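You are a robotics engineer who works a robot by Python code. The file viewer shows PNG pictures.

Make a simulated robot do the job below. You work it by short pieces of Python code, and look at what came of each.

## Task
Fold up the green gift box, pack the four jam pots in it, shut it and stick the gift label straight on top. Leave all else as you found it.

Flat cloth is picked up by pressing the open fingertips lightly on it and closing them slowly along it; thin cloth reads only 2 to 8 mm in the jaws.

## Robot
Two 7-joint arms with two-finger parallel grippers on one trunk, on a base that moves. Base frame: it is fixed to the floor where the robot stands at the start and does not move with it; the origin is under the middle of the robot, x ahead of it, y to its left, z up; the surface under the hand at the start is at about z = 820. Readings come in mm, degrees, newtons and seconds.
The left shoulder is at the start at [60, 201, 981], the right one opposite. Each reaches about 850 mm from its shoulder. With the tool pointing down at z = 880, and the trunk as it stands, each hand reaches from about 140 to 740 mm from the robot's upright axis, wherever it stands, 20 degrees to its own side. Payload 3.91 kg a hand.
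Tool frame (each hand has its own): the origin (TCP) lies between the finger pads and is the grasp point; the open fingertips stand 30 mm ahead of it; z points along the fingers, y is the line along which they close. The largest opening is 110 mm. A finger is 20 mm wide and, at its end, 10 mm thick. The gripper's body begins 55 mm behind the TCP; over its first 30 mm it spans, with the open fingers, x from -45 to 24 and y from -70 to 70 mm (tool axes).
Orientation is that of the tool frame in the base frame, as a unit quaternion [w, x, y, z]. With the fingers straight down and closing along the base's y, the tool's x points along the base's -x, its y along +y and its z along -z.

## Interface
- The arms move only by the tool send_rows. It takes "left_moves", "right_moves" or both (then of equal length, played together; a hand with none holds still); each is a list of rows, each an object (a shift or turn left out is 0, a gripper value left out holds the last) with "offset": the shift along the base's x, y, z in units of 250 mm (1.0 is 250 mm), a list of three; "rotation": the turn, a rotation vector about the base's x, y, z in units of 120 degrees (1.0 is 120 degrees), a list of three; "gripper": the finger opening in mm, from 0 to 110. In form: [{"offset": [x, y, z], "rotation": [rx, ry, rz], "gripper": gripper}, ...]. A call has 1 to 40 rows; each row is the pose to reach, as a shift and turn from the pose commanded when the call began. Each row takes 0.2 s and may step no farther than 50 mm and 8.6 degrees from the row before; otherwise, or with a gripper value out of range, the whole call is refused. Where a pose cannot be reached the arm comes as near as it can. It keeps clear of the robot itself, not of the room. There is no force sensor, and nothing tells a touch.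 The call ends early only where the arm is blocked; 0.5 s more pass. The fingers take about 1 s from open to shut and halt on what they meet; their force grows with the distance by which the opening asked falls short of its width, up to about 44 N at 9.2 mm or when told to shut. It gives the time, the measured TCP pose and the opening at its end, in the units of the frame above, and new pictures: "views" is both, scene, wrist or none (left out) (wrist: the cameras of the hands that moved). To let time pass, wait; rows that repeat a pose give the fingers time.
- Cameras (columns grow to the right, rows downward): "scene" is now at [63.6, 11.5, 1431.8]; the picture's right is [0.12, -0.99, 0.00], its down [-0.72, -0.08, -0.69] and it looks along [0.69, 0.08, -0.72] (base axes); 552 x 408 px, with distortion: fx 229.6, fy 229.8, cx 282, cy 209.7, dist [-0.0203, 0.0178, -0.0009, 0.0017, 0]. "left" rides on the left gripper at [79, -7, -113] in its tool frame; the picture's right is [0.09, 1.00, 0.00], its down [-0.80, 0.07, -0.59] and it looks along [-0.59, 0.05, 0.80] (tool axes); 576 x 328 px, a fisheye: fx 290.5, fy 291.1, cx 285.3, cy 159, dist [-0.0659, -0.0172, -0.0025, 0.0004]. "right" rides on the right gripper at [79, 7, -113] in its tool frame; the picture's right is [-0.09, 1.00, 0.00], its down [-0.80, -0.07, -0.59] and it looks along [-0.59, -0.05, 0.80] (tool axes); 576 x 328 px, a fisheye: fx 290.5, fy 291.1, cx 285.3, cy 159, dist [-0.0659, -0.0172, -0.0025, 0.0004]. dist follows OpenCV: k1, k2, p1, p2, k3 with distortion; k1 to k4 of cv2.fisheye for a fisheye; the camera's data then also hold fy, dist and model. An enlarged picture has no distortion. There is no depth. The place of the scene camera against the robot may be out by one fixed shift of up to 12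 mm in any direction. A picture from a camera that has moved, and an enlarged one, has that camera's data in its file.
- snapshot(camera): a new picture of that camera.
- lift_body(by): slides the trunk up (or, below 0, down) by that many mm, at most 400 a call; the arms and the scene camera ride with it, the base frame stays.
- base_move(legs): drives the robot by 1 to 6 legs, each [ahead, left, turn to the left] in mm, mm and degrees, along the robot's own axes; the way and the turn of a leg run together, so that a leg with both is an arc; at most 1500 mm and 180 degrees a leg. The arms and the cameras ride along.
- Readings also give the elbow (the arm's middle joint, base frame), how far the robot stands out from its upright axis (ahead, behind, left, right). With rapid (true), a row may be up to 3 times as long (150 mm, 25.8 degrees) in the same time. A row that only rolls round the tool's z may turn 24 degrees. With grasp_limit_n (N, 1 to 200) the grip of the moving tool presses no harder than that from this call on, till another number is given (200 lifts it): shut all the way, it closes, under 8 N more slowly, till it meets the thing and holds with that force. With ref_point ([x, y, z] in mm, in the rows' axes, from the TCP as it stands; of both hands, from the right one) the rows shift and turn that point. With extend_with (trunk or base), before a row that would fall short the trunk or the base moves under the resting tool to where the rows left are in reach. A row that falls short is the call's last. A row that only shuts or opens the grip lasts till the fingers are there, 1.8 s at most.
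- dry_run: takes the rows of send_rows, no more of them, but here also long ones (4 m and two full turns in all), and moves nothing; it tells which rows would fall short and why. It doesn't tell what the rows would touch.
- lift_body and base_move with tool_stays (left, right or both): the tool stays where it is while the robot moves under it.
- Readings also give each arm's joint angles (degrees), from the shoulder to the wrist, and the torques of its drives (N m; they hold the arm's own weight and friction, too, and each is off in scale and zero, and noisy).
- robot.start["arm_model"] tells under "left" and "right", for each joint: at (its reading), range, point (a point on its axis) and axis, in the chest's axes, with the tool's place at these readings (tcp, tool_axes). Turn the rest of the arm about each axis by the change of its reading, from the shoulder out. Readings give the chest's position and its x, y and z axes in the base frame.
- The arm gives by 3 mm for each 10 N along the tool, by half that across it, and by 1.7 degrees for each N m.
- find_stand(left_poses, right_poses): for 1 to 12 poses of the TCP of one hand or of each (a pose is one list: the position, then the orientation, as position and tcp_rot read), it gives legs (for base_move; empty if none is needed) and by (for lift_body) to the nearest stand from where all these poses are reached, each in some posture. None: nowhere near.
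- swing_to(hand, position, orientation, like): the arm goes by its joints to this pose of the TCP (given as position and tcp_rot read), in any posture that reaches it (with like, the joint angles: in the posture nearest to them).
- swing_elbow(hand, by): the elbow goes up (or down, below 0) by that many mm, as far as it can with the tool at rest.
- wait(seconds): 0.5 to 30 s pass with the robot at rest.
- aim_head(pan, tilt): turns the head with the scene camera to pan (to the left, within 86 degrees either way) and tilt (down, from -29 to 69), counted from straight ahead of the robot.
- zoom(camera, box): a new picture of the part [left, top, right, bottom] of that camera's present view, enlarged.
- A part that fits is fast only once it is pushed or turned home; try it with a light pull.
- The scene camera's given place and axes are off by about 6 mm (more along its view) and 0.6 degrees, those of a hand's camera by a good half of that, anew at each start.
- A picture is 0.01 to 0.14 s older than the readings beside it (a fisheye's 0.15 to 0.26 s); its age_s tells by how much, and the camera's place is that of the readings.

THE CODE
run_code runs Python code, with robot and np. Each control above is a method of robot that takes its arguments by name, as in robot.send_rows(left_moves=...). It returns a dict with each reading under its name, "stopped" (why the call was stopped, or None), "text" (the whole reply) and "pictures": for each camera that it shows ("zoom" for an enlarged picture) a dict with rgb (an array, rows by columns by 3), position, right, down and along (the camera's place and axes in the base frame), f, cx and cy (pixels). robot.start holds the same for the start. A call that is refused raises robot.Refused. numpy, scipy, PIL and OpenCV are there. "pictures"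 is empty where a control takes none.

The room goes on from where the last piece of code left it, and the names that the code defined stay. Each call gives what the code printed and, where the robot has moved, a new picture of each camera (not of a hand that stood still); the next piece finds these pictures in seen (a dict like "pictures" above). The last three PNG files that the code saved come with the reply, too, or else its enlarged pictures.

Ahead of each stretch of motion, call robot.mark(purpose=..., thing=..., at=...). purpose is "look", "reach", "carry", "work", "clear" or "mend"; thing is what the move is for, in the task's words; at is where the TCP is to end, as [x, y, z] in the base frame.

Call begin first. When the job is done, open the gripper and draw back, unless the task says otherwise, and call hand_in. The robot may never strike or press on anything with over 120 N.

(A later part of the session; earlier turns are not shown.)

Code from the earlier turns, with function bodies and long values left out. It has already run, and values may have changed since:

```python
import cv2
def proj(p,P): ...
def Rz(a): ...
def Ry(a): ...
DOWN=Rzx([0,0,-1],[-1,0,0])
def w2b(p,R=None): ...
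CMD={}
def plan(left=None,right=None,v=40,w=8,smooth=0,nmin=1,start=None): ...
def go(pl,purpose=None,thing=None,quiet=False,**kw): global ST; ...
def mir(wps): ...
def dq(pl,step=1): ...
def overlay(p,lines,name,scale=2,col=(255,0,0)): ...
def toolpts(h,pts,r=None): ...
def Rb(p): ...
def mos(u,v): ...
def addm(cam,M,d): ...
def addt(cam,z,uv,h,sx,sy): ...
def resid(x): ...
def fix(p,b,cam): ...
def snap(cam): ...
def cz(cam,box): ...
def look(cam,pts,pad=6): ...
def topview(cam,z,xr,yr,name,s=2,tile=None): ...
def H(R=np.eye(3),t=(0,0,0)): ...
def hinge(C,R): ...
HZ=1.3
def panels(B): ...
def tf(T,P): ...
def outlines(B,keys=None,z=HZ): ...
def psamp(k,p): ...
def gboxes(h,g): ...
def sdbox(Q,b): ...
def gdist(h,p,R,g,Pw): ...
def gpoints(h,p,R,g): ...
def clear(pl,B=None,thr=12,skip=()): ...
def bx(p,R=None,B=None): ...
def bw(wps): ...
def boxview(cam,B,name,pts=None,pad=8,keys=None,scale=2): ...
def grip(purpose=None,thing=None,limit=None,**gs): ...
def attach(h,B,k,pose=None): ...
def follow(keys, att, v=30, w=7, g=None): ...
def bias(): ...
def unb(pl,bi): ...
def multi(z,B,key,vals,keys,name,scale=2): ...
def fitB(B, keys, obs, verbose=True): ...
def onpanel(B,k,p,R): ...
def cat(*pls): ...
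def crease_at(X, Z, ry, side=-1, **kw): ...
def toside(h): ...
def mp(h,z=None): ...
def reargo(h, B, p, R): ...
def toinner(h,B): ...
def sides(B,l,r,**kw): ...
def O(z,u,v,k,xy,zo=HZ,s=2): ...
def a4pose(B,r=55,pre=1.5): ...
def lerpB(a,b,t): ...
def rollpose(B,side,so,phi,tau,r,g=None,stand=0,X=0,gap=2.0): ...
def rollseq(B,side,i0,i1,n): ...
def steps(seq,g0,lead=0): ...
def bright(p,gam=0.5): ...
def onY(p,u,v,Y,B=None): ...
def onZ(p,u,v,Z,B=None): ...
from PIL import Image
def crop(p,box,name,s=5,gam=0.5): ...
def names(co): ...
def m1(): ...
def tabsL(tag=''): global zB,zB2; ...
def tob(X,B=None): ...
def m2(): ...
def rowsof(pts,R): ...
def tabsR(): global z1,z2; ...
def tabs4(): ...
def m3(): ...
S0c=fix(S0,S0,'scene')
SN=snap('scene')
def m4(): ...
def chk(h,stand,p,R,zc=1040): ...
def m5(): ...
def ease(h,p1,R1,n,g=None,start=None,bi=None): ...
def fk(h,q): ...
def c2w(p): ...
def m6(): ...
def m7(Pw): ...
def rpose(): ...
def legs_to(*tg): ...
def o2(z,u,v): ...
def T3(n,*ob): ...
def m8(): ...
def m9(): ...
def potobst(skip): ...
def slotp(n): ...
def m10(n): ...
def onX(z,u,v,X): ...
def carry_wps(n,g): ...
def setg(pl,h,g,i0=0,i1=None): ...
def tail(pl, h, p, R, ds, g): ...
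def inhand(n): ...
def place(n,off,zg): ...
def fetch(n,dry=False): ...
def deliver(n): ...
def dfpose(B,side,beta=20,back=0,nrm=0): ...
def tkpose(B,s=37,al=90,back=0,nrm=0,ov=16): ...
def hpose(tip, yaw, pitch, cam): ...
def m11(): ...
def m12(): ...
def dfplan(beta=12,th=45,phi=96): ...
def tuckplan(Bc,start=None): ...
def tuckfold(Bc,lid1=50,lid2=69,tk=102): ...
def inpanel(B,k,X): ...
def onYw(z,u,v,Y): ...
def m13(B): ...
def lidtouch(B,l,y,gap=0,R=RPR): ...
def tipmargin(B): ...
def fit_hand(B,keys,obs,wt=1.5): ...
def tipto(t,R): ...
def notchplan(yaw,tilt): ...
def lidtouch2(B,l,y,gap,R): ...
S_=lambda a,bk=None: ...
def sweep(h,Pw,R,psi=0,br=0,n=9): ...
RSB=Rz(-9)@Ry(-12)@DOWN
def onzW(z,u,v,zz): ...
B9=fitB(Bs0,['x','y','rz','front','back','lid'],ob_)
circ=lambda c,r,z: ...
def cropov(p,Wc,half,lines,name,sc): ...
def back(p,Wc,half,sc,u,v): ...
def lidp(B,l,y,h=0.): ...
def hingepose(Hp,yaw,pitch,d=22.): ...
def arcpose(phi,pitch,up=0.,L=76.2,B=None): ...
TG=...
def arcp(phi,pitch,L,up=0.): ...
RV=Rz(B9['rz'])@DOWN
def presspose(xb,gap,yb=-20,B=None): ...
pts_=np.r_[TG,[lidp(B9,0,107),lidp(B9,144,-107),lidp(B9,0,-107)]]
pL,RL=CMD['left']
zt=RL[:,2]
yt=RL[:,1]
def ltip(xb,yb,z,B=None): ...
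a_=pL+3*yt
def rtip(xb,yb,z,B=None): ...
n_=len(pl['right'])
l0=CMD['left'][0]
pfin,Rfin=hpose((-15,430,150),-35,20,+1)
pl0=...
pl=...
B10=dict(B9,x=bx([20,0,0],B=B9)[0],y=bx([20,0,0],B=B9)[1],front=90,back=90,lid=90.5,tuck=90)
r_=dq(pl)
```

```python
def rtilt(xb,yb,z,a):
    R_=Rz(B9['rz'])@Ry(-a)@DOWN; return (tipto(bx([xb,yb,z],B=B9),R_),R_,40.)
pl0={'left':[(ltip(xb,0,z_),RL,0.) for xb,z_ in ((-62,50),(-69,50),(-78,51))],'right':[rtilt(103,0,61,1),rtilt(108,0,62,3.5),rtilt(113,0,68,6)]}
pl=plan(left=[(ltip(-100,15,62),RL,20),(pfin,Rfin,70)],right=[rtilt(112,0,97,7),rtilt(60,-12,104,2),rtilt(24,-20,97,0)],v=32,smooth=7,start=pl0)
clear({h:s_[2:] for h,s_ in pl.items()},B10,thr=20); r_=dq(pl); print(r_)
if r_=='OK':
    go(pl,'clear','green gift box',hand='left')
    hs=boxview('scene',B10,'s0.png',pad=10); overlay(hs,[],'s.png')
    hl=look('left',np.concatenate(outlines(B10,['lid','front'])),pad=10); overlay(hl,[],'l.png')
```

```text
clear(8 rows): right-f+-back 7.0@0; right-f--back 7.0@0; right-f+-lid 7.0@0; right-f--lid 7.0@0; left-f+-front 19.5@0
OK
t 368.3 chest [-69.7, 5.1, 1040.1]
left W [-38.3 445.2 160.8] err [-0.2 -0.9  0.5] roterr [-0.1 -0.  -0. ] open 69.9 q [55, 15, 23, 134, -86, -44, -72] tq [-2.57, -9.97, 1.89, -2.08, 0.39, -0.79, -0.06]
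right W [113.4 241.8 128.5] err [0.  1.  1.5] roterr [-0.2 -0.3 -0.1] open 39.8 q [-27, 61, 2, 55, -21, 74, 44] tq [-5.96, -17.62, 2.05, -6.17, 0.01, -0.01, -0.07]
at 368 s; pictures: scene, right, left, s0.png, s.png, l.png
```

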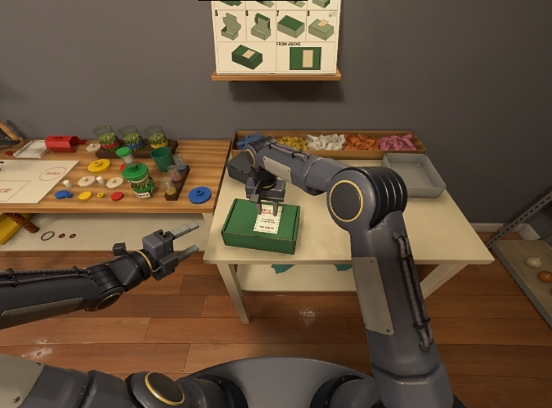

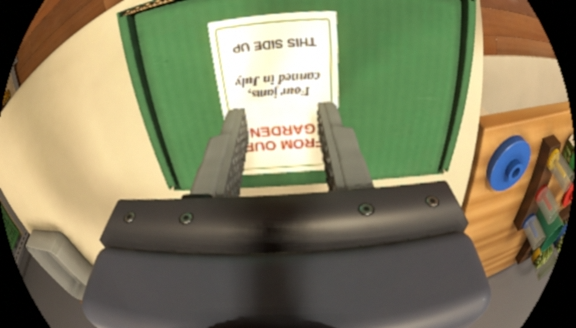

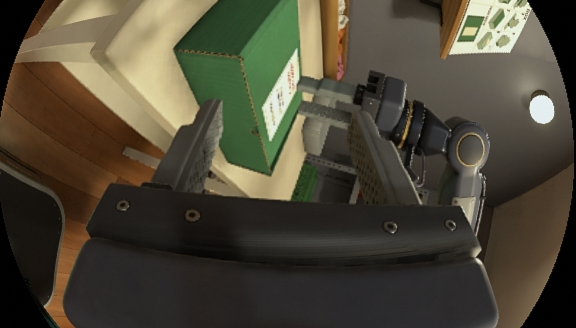

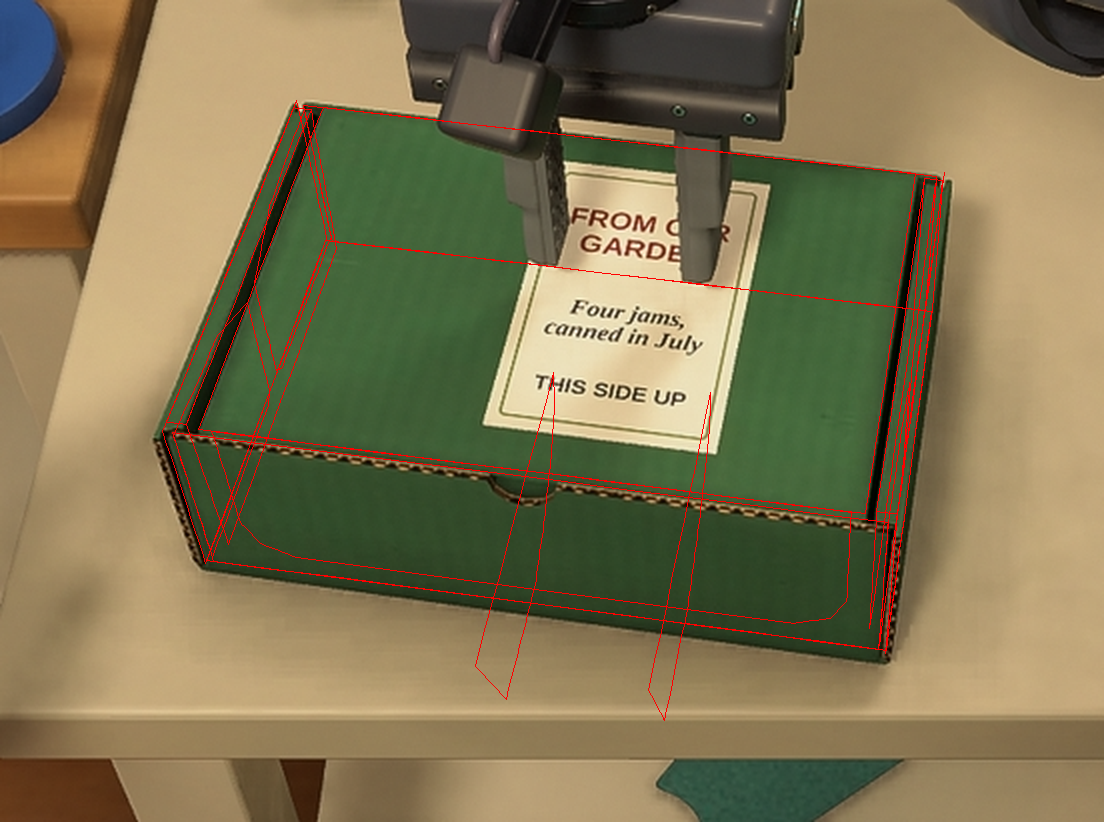

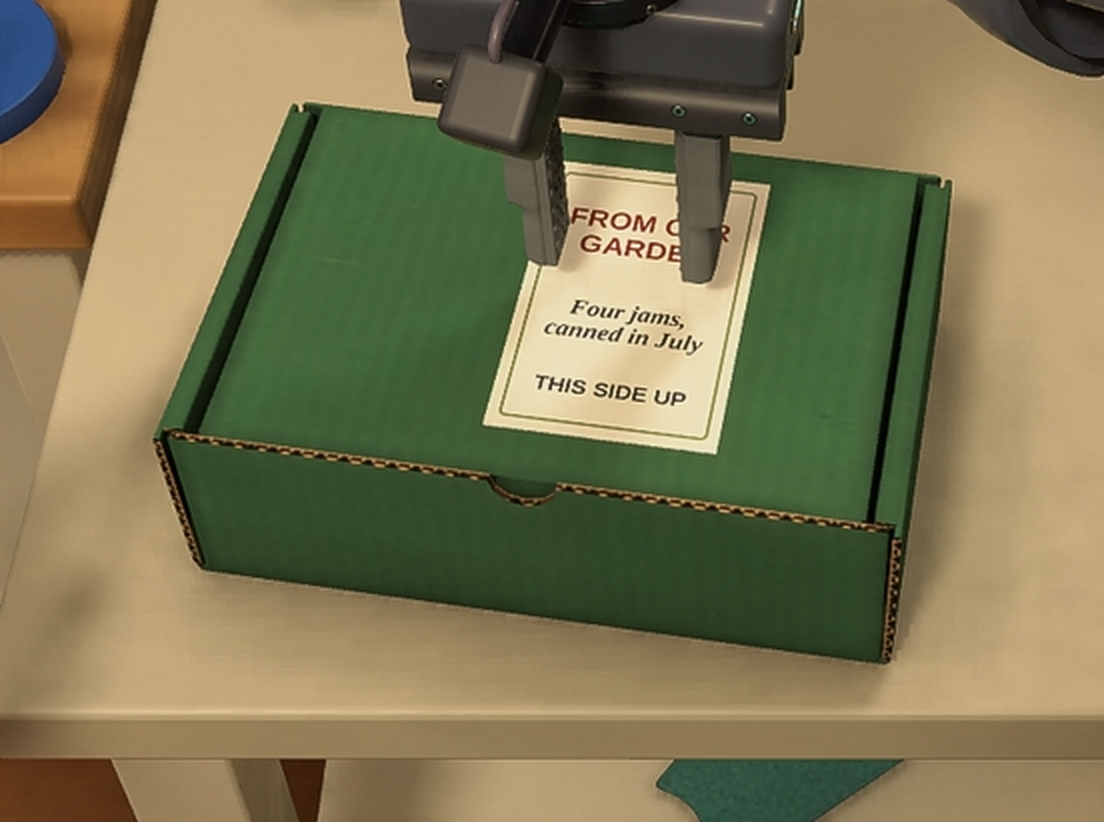

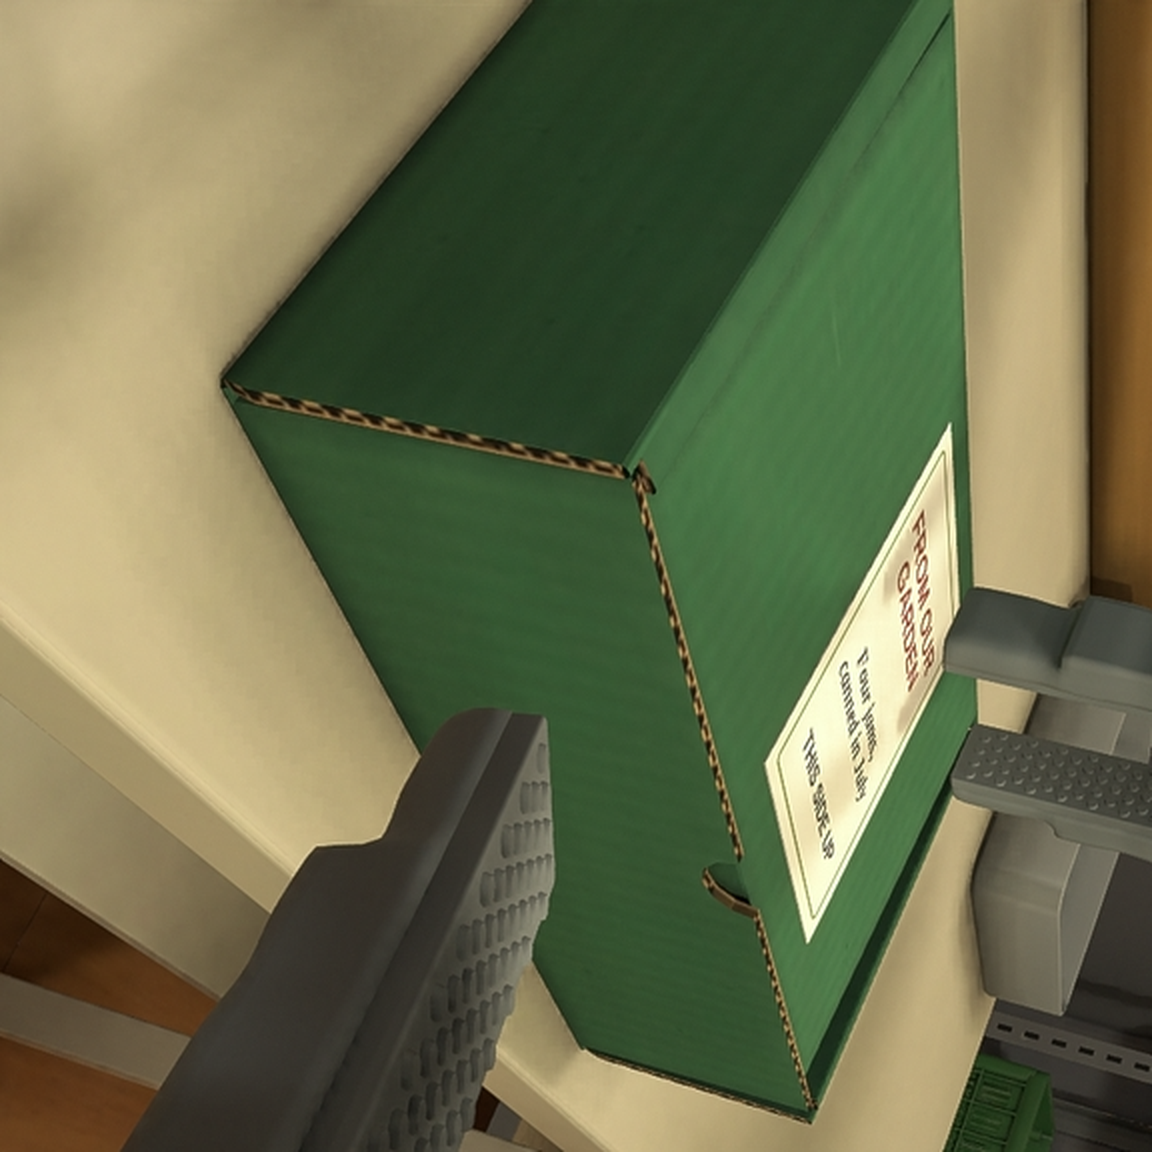

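```python
pl={'right':[(rtip(22,-20.8,z_),RV,40.) for z_ in (86,78,73,70.5)]}
go(pl,'work','gift label',hand='right')
hs=boxview('scene',B10,'s0.png',pad=6); overlay(hs,[],'s.png')
import os; os.remove('s0.png')
```

```text
t 369.3 chest [-71.2, 5.6, 1040.7]
left W [-38.8 445.2 161. ] err [-0.7 -0.9  0.7] roterr [-0.1 -0.  -0. ] open 69.9 q [55, 15, 23, 134, -86, -44, -72] tq [-2.96, -9.09, 1.79, -2.65, 0.4, -0.68, -0.08]
right W [110.8 242.3 105.7] err [-0.4  2.   5.2] roterr [-0.2 -0.6 -0.1] open 39.5 q [-26, 62, 2, 58, -21, 70, 45] tq [-4.25, -12.53, 0.85, -3.93, -0.23, -0.33, -0.06]
at 369 s; pictures: scene, right, s.png
```

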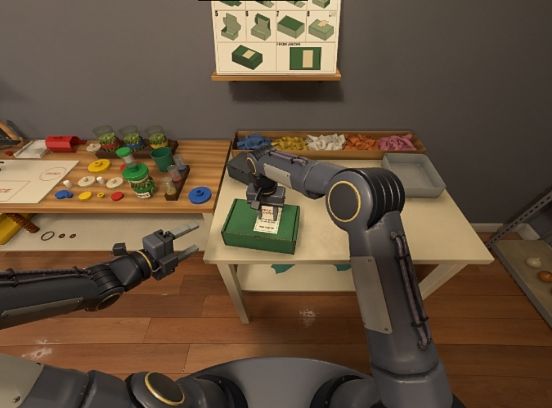

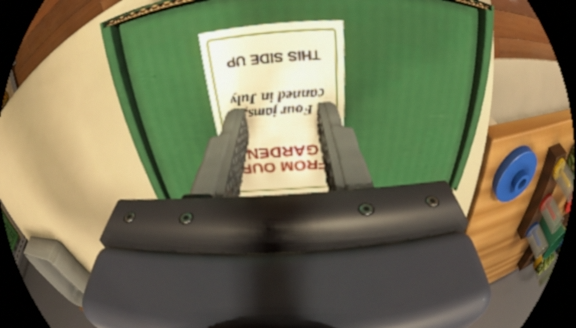

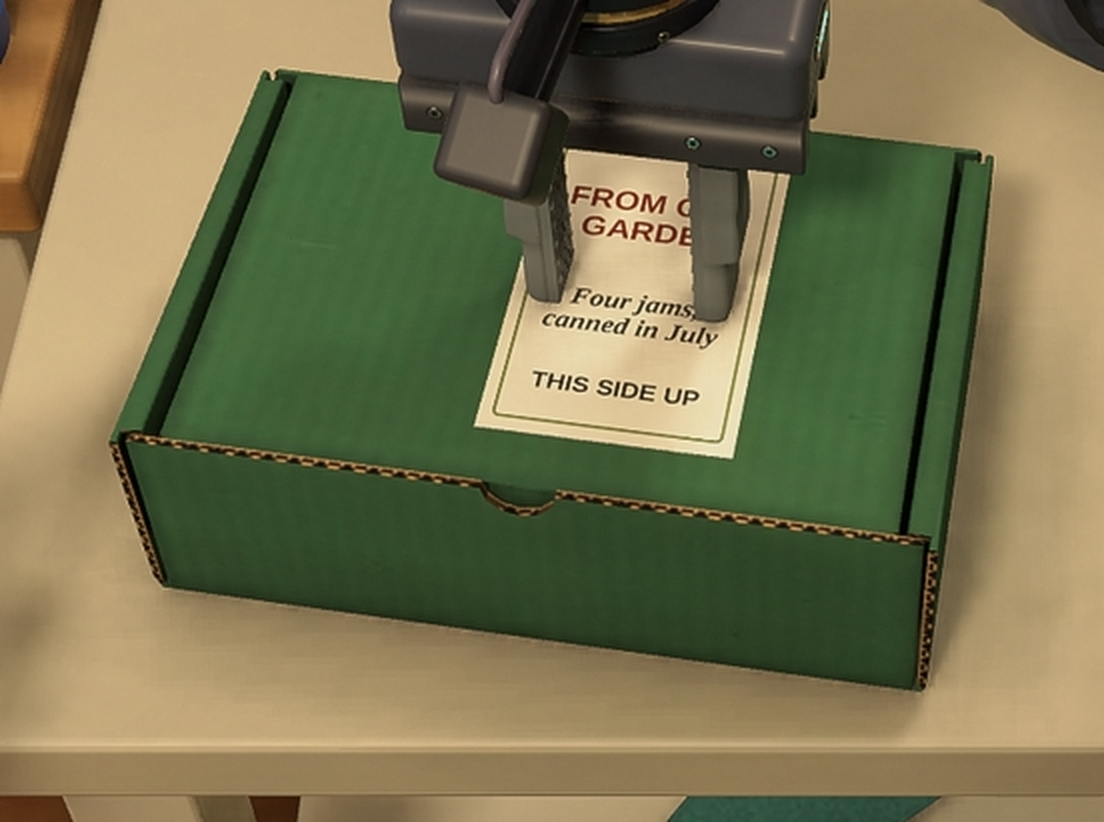

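```python
pl={'right':[(rtip(xb,-20.8,z_),RV,40.) for xb,z_ in ((22,81),(15,90),(-8,90),(-16.5,82),(-17,75),(-17,70.5),(-17,68))]}
go(pl,'work','gift label',hand='right')
hs=look('scene',np.concatenate(outlines(B10,['lid','front','back'])),pad=8); overlay(hs,[],'s.png')
```

```text
t 370.9 chest [-71.6, 5.2, 1040.8]
left W [-38.8 444.9 161.2] err [-0.7 -1.2  0.9] roterr [-0.1 -0.  -0. ] open 69.9 q [55, 16, 23, 134, -86, -44, -72] tq [-3.02, -9.17, 1.81, -2.69, 0.38, -0.68, -0.06]
right W [ 70.5 247.  106. ] err [-2.2  1.   8. ] roterr [-0.2 -0.4 -0.1] open 39.7 q [-28, 57, 2, 69, -21, 65, 49] tq [-3.48, -10.49, 0.98, -3.77, -0.06, -0.77, -0.15]
at 371 s; pictures: scene, right, s.png
```

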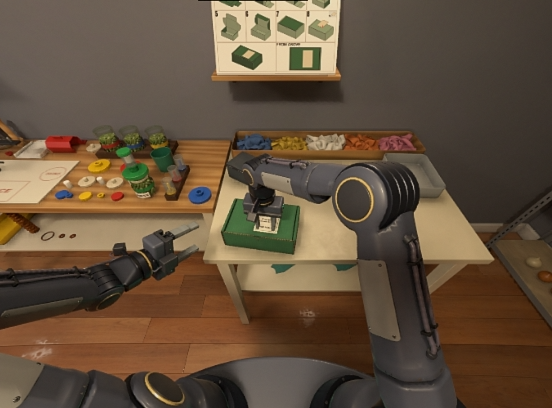

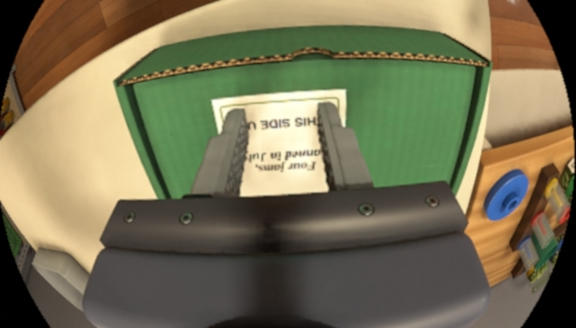

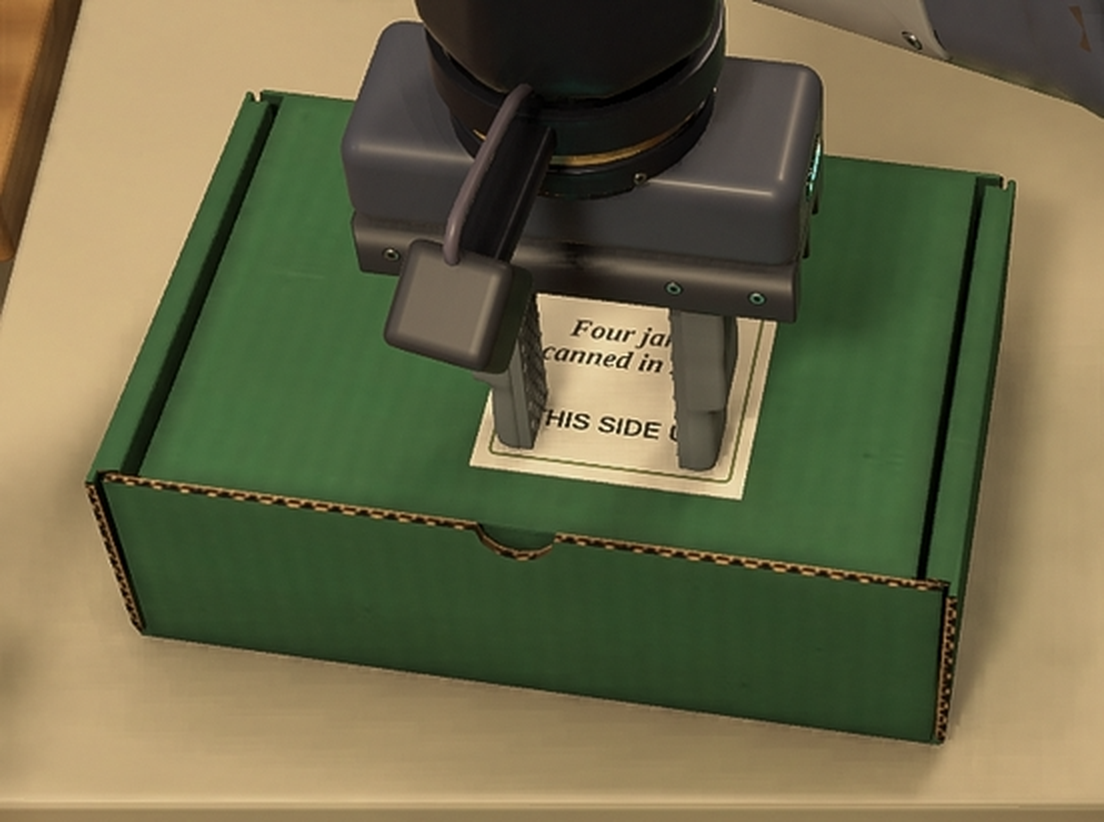

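```python
hr0=cz('right',[190,30,380,140])
pl={'right':[(rtip(xb,-20.8,z_),RV,40.) for xb,z_ in ((-17,73),(-19,73.3),(-22.5,73.3))]}
go(pl,'work','gift label',hand='right')
hs2=look('scene',np.concatenate(outlines(B10,['lid','front','back'])),pad=8); overlay(hs2,[],'s.png')
hr1=cz('right',[190,30,380,140])
M_=Image.new('RGB',(hr0['rgb'].shape[1],hr0['rgb'].shape[0]*2)); M_.paste(Image.fromarray(hr0['rgb']),(0,0)); M_.paste(Image.fromarray(hr1['rgb']),(0,hr0['rgb'].shape[0])); M_.resize((M_.width*2,M_.height*2),Image.LANCZOS).save('r.png')
```

```text
t 371.9 chest [-71.1, 4.8, 1039.9]
left W [-38.3 445.1 160.9] err [-0.2 -1.   0.6] roterr [-0.1 -0.  -0. ] open 69.9 q [55, 15, 23, 134, -86, -44, -72] tq [-2.6, -9.73, 1.76, -2.19, 0.3, -0.74, -0.04]
right W [ 67.3 247.8 104.9] err [0.1 1.1 1.6] roterr [-0.1 -0.5 -0.2] open 39.5 q [-29, 57, 2, 70, -21, 65, 50] tq [-5.87, -14.84, 2.61, -4.99, 0.22, 0.0, -0.12]
at 372 s; pictures: scene, right, s.png
```

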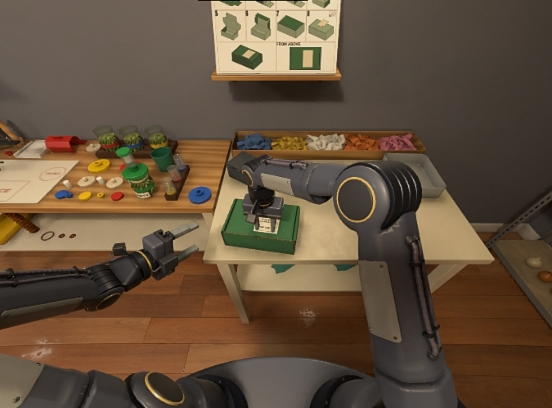

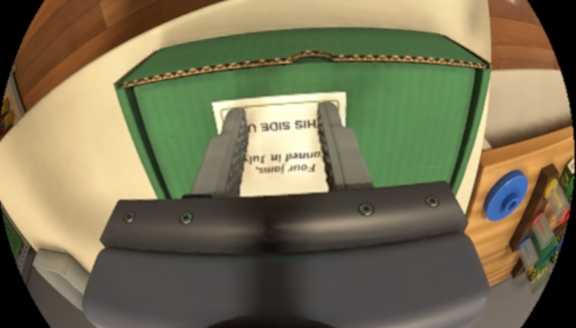

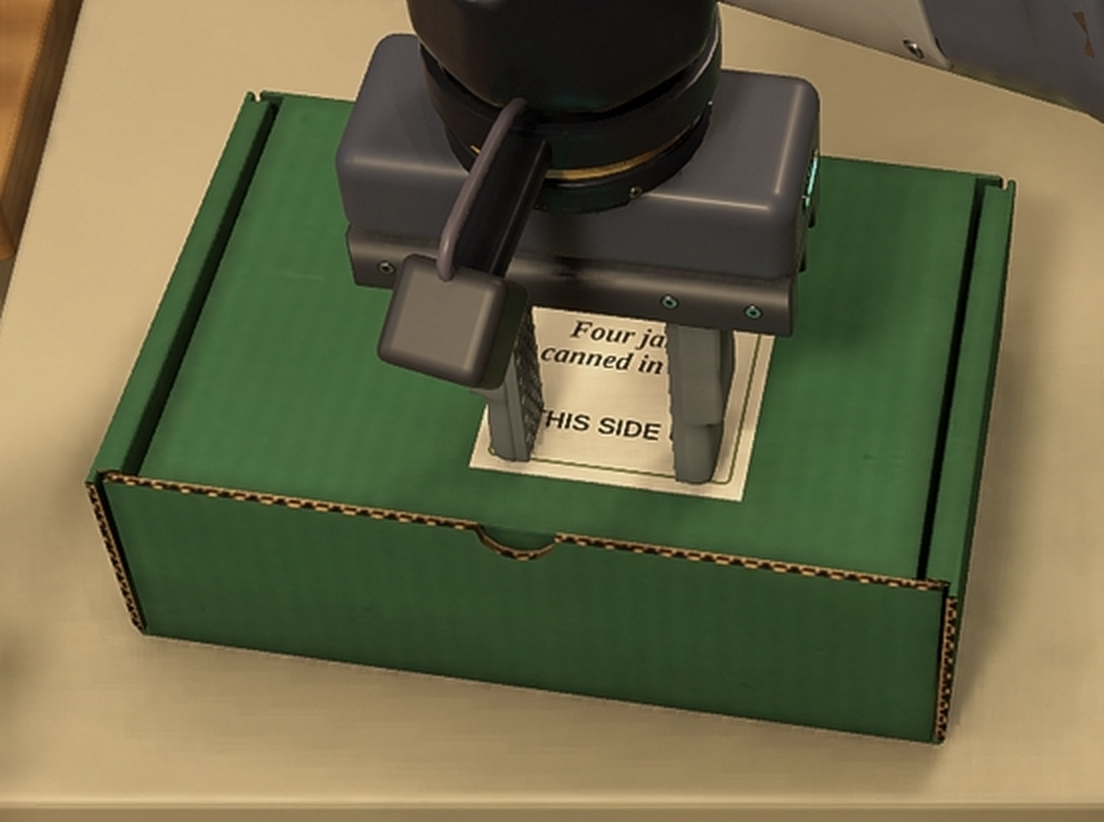

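```python
c0=CMD['right'][0]
pl0={'right':[(c0+[0,0,8],RV,40.)]}
pl=plan(right=[(c0+[0,-12,50],RV,45),((80,70,205),RSB,70)],v=40,smooth=12,start=pl0)
clear({'right':pl['right'][1:]},B10,thr=20); r_=dq(pl); print(r_)
if r_=='OK':
    go(pl,'clear','gift label',hand='right')
    P_=np.concatenate(outlines(B10,['lid','front','back']))
    fs=look('scene',P_,pad=8); overlay(fs,[],'s.png')
    fr=look('right',P_,pad=10); overlay(fr,[],'r.png')
    fl=look('left',P_,pad=10); overlay(fl,[],'l.png')
```

```text
clear(6 rows): all > 20
OK
t 373.8 chest [-71.2, 4.3, 1040.0]
left W [-38.2 444.7 160.9] err [-0.1 -1.4  0.6] roterr [ 0.  0. -0.] open 69.9 q [55, 15, 23, 134, -86, -44, -72] tq [-3.0, -9.34, 1.91, -2.41, 0.38, -0.71, -0.04]
right W [ 77.9  70.2 205.5] err [-2.1  0.2  0.5] roterr [ 0.1  0.2 -0.1] open 69.8 q [-20, 31, -3, 85, -26, 61, 37] tq [-4.91, -12.65, 2.38, -6.38, -0.16, -0.15, -0.05]
at 374 s; pictures: scene, right, s.png, r.png, l.png
```

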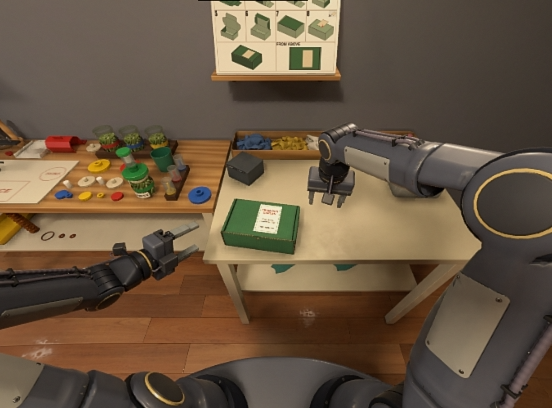

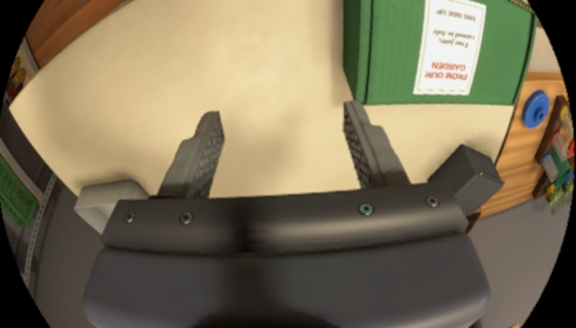

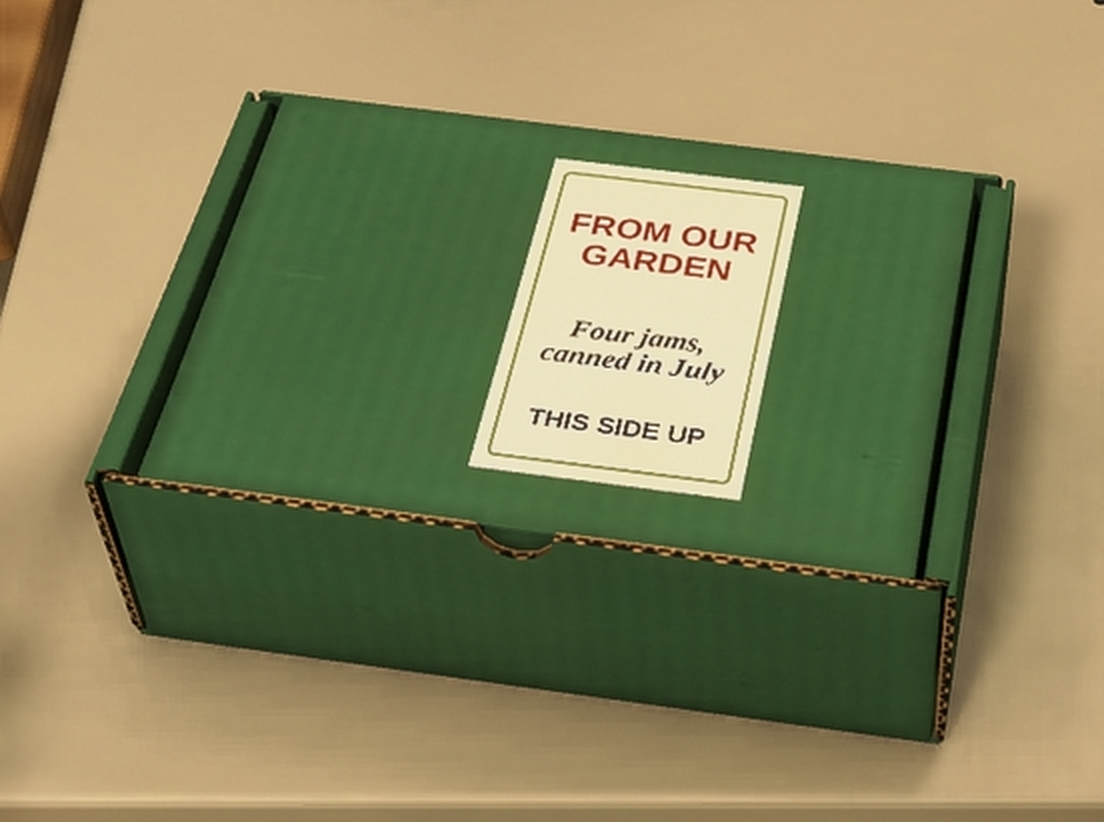

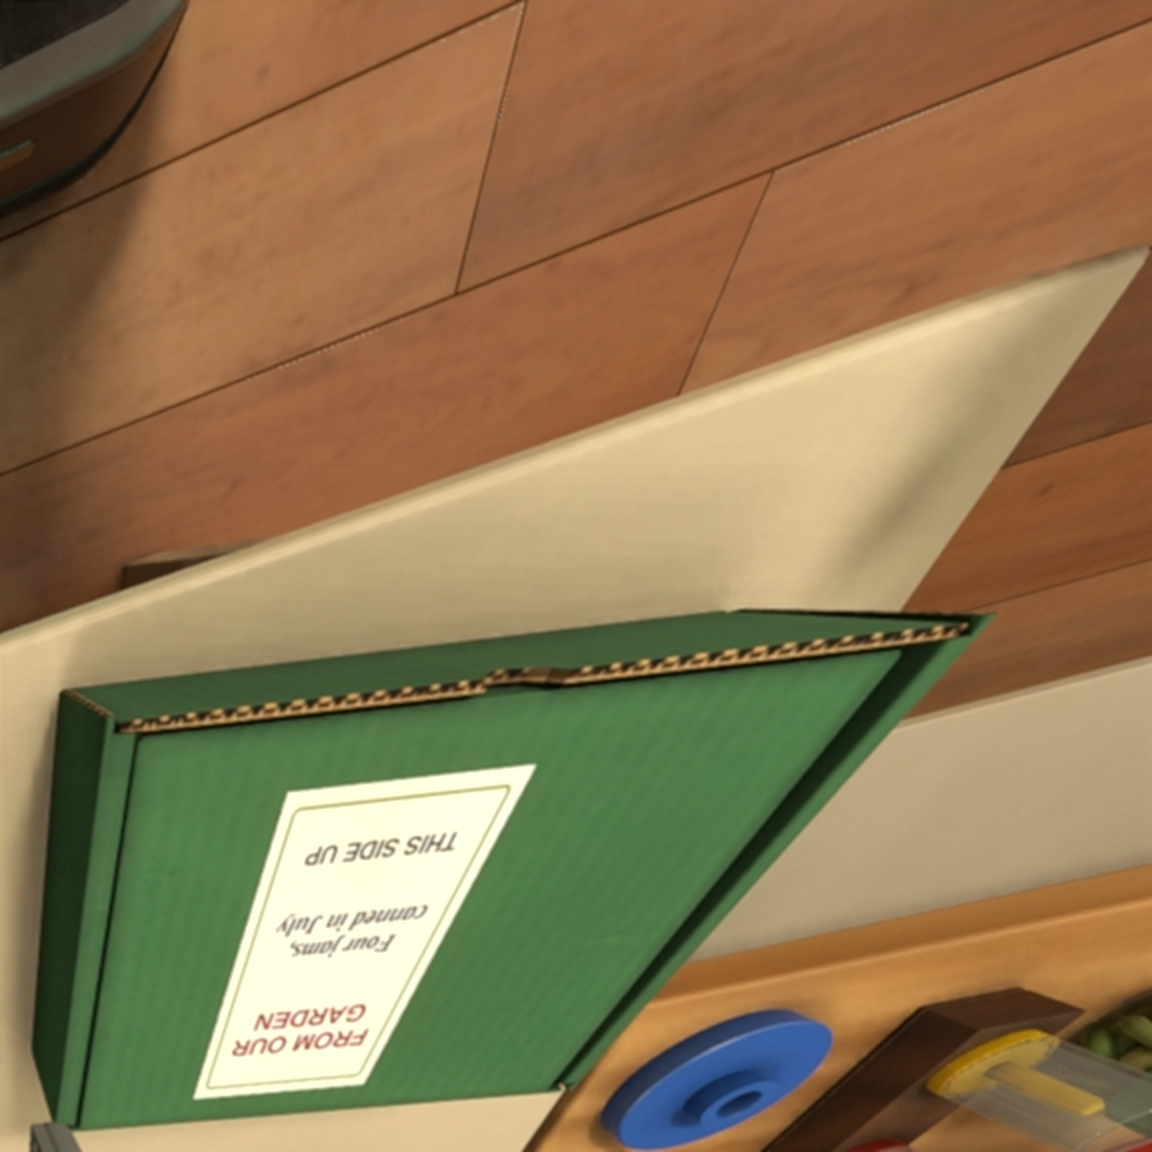

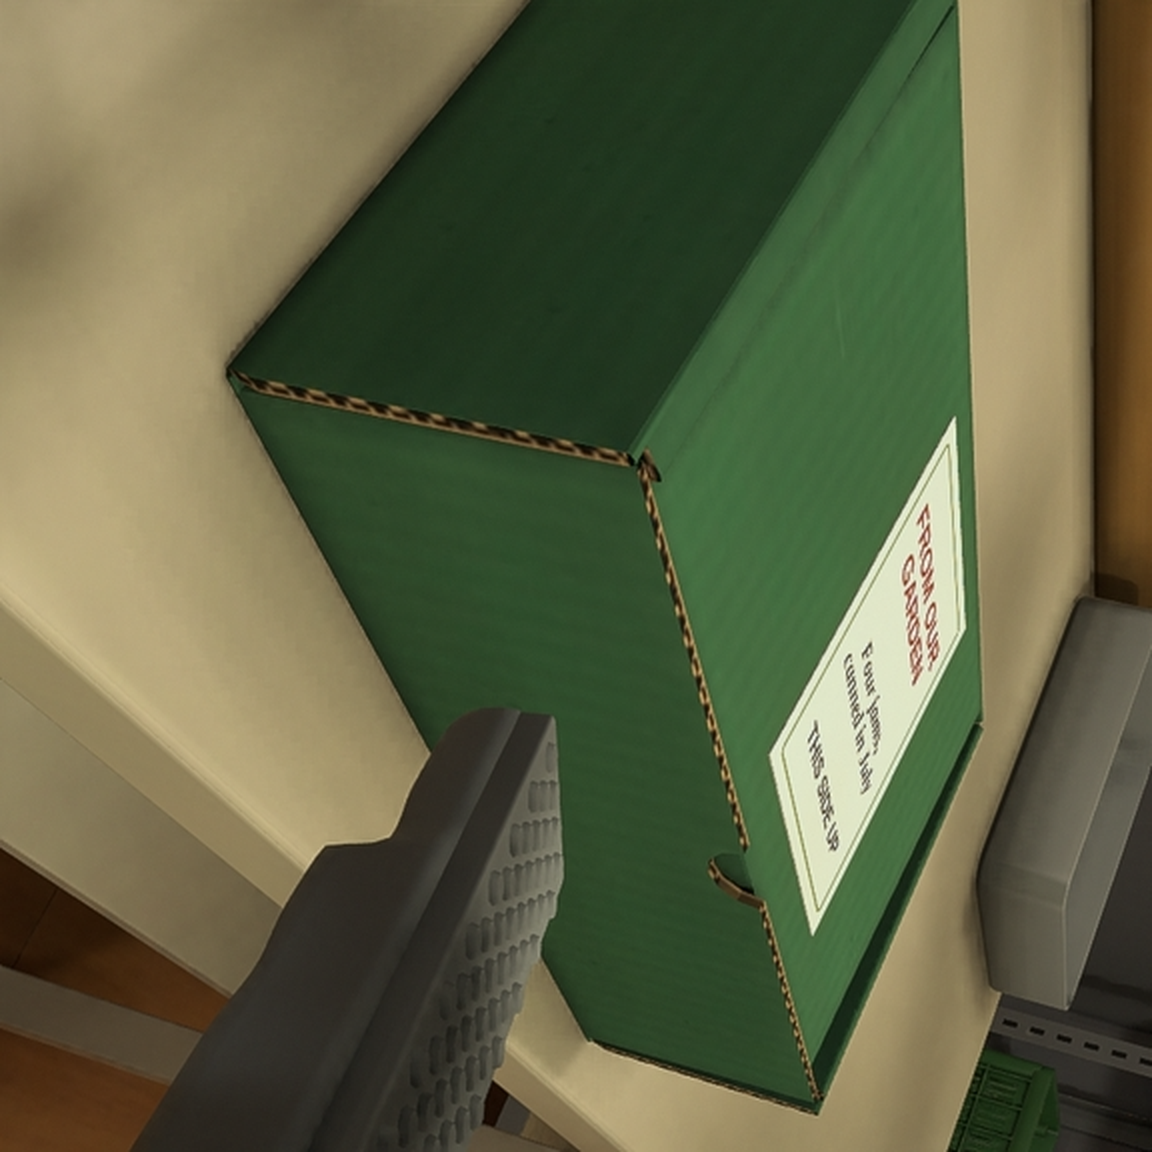

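```python
ob_=[O(fs,280,97,'lid',(148.4,107.5),0),O(fs,975,177,'lid',(148.4,-107.5),0),
     O(fs,104,477,'front',(-148.4,114.9),HZ),O(fs,945,586,'front',(-148.4,-114.9),HZ),
     O(fr,119,728,'front',(-148.4,-114.9),HZ),O(fr,970,627,'front',(-148.4,114.9),HZ),
     O(fs,147,634,'front',(-73.8,114.9),0),O(fs,934,742,'front',(-73.8,-114.9),0),O(fl,243,388,'front',(-73.8,114.9),0),O(fl,643,464,'front',(-148.4,114.9),HZ)]
BF=fitB(B10,['x','y','rz','front','back'],ob_)
C_=[T3(n,(fs,)+a,(fr,)+b,(fl,)+c) for n,a,b,c in (('FL',(555,158),(365,1084),(954,417)),('FR',(804,186),(193,1099),(965,634)),('NR',(741,500),(287,792),(812,935)),('NL',(469,465),(537,764),(770,756)))]
Cb=(np.array(C_)-[BF['x'],BF['y'],0])@Rz(BF['rz']); print(np.round(Cb,1)); ax=(Cb[0]+Cb[1]-Cb[2]-Cb[3])/2
print('centre',np.round(Cb.mean(0),1),'skew',round(np.degrees(np.arctan2(ax[1],ax[0])),2))
now=snap('scene')
def warp(p,zz=0):
    X,Y=np.meshgrid(np.arange(760,-60,-2.),np.arange(1300,-560,-2.),indexing='ij'); P=np.c_[X.ravel(),Y.ravel(),np.full(X.size,zz)]
    uv=proj(p,w2b(P)).astype(np.float32).reshape(X.shape+(2,)); return cv2.remap(p['rgb'],uv[...,0],uv[...,1],cv2.INTER_CUBIC)
import cv2
Image.fromarray(np.vstack([warp(S0c,20),warp(SN,20),warp(now,20)])).save('cmp.png')
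```

```text
{'x': 109.7, 'y': 260.3, 'rz': -8.4, 'front': 91.2, 'back': 90.2} res [1.7 0.6 1.8 0.8 4.4 1.6 2.7 1.  2.  1.5]
FL [174.6 268.4  77.1] [2.4 2.1 1. ]
FR [162.9 192.3  77.6] [3.  2.6 1. ]
NR [ 50.6 209.5  73.1] [2.5 2.4 1.3]
NL [ 61.4 284.9  73.6] [2.3 2.1 1.3]
[[ 63.   17.5  77.1]
 [ 62.6 -59.5  77.6]
 [-51.  -58.9  73.1]
 [-51.3  17.3  73.6]]
centre [  5.8 -20.9  75.3] skew -0.09
at 374 s; pictures: cmp.png
```

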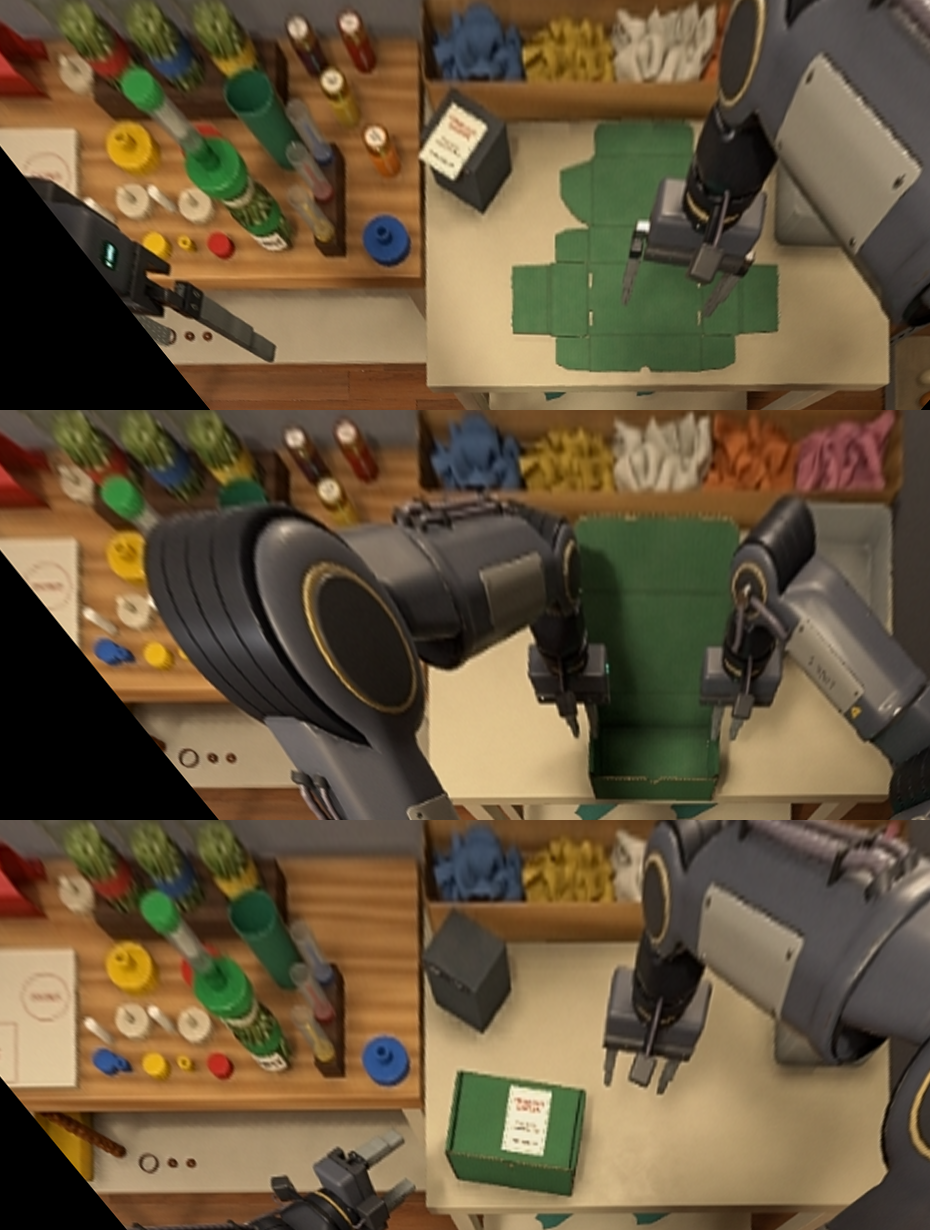

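Request:
hand_in()

```text
Handed in.
```

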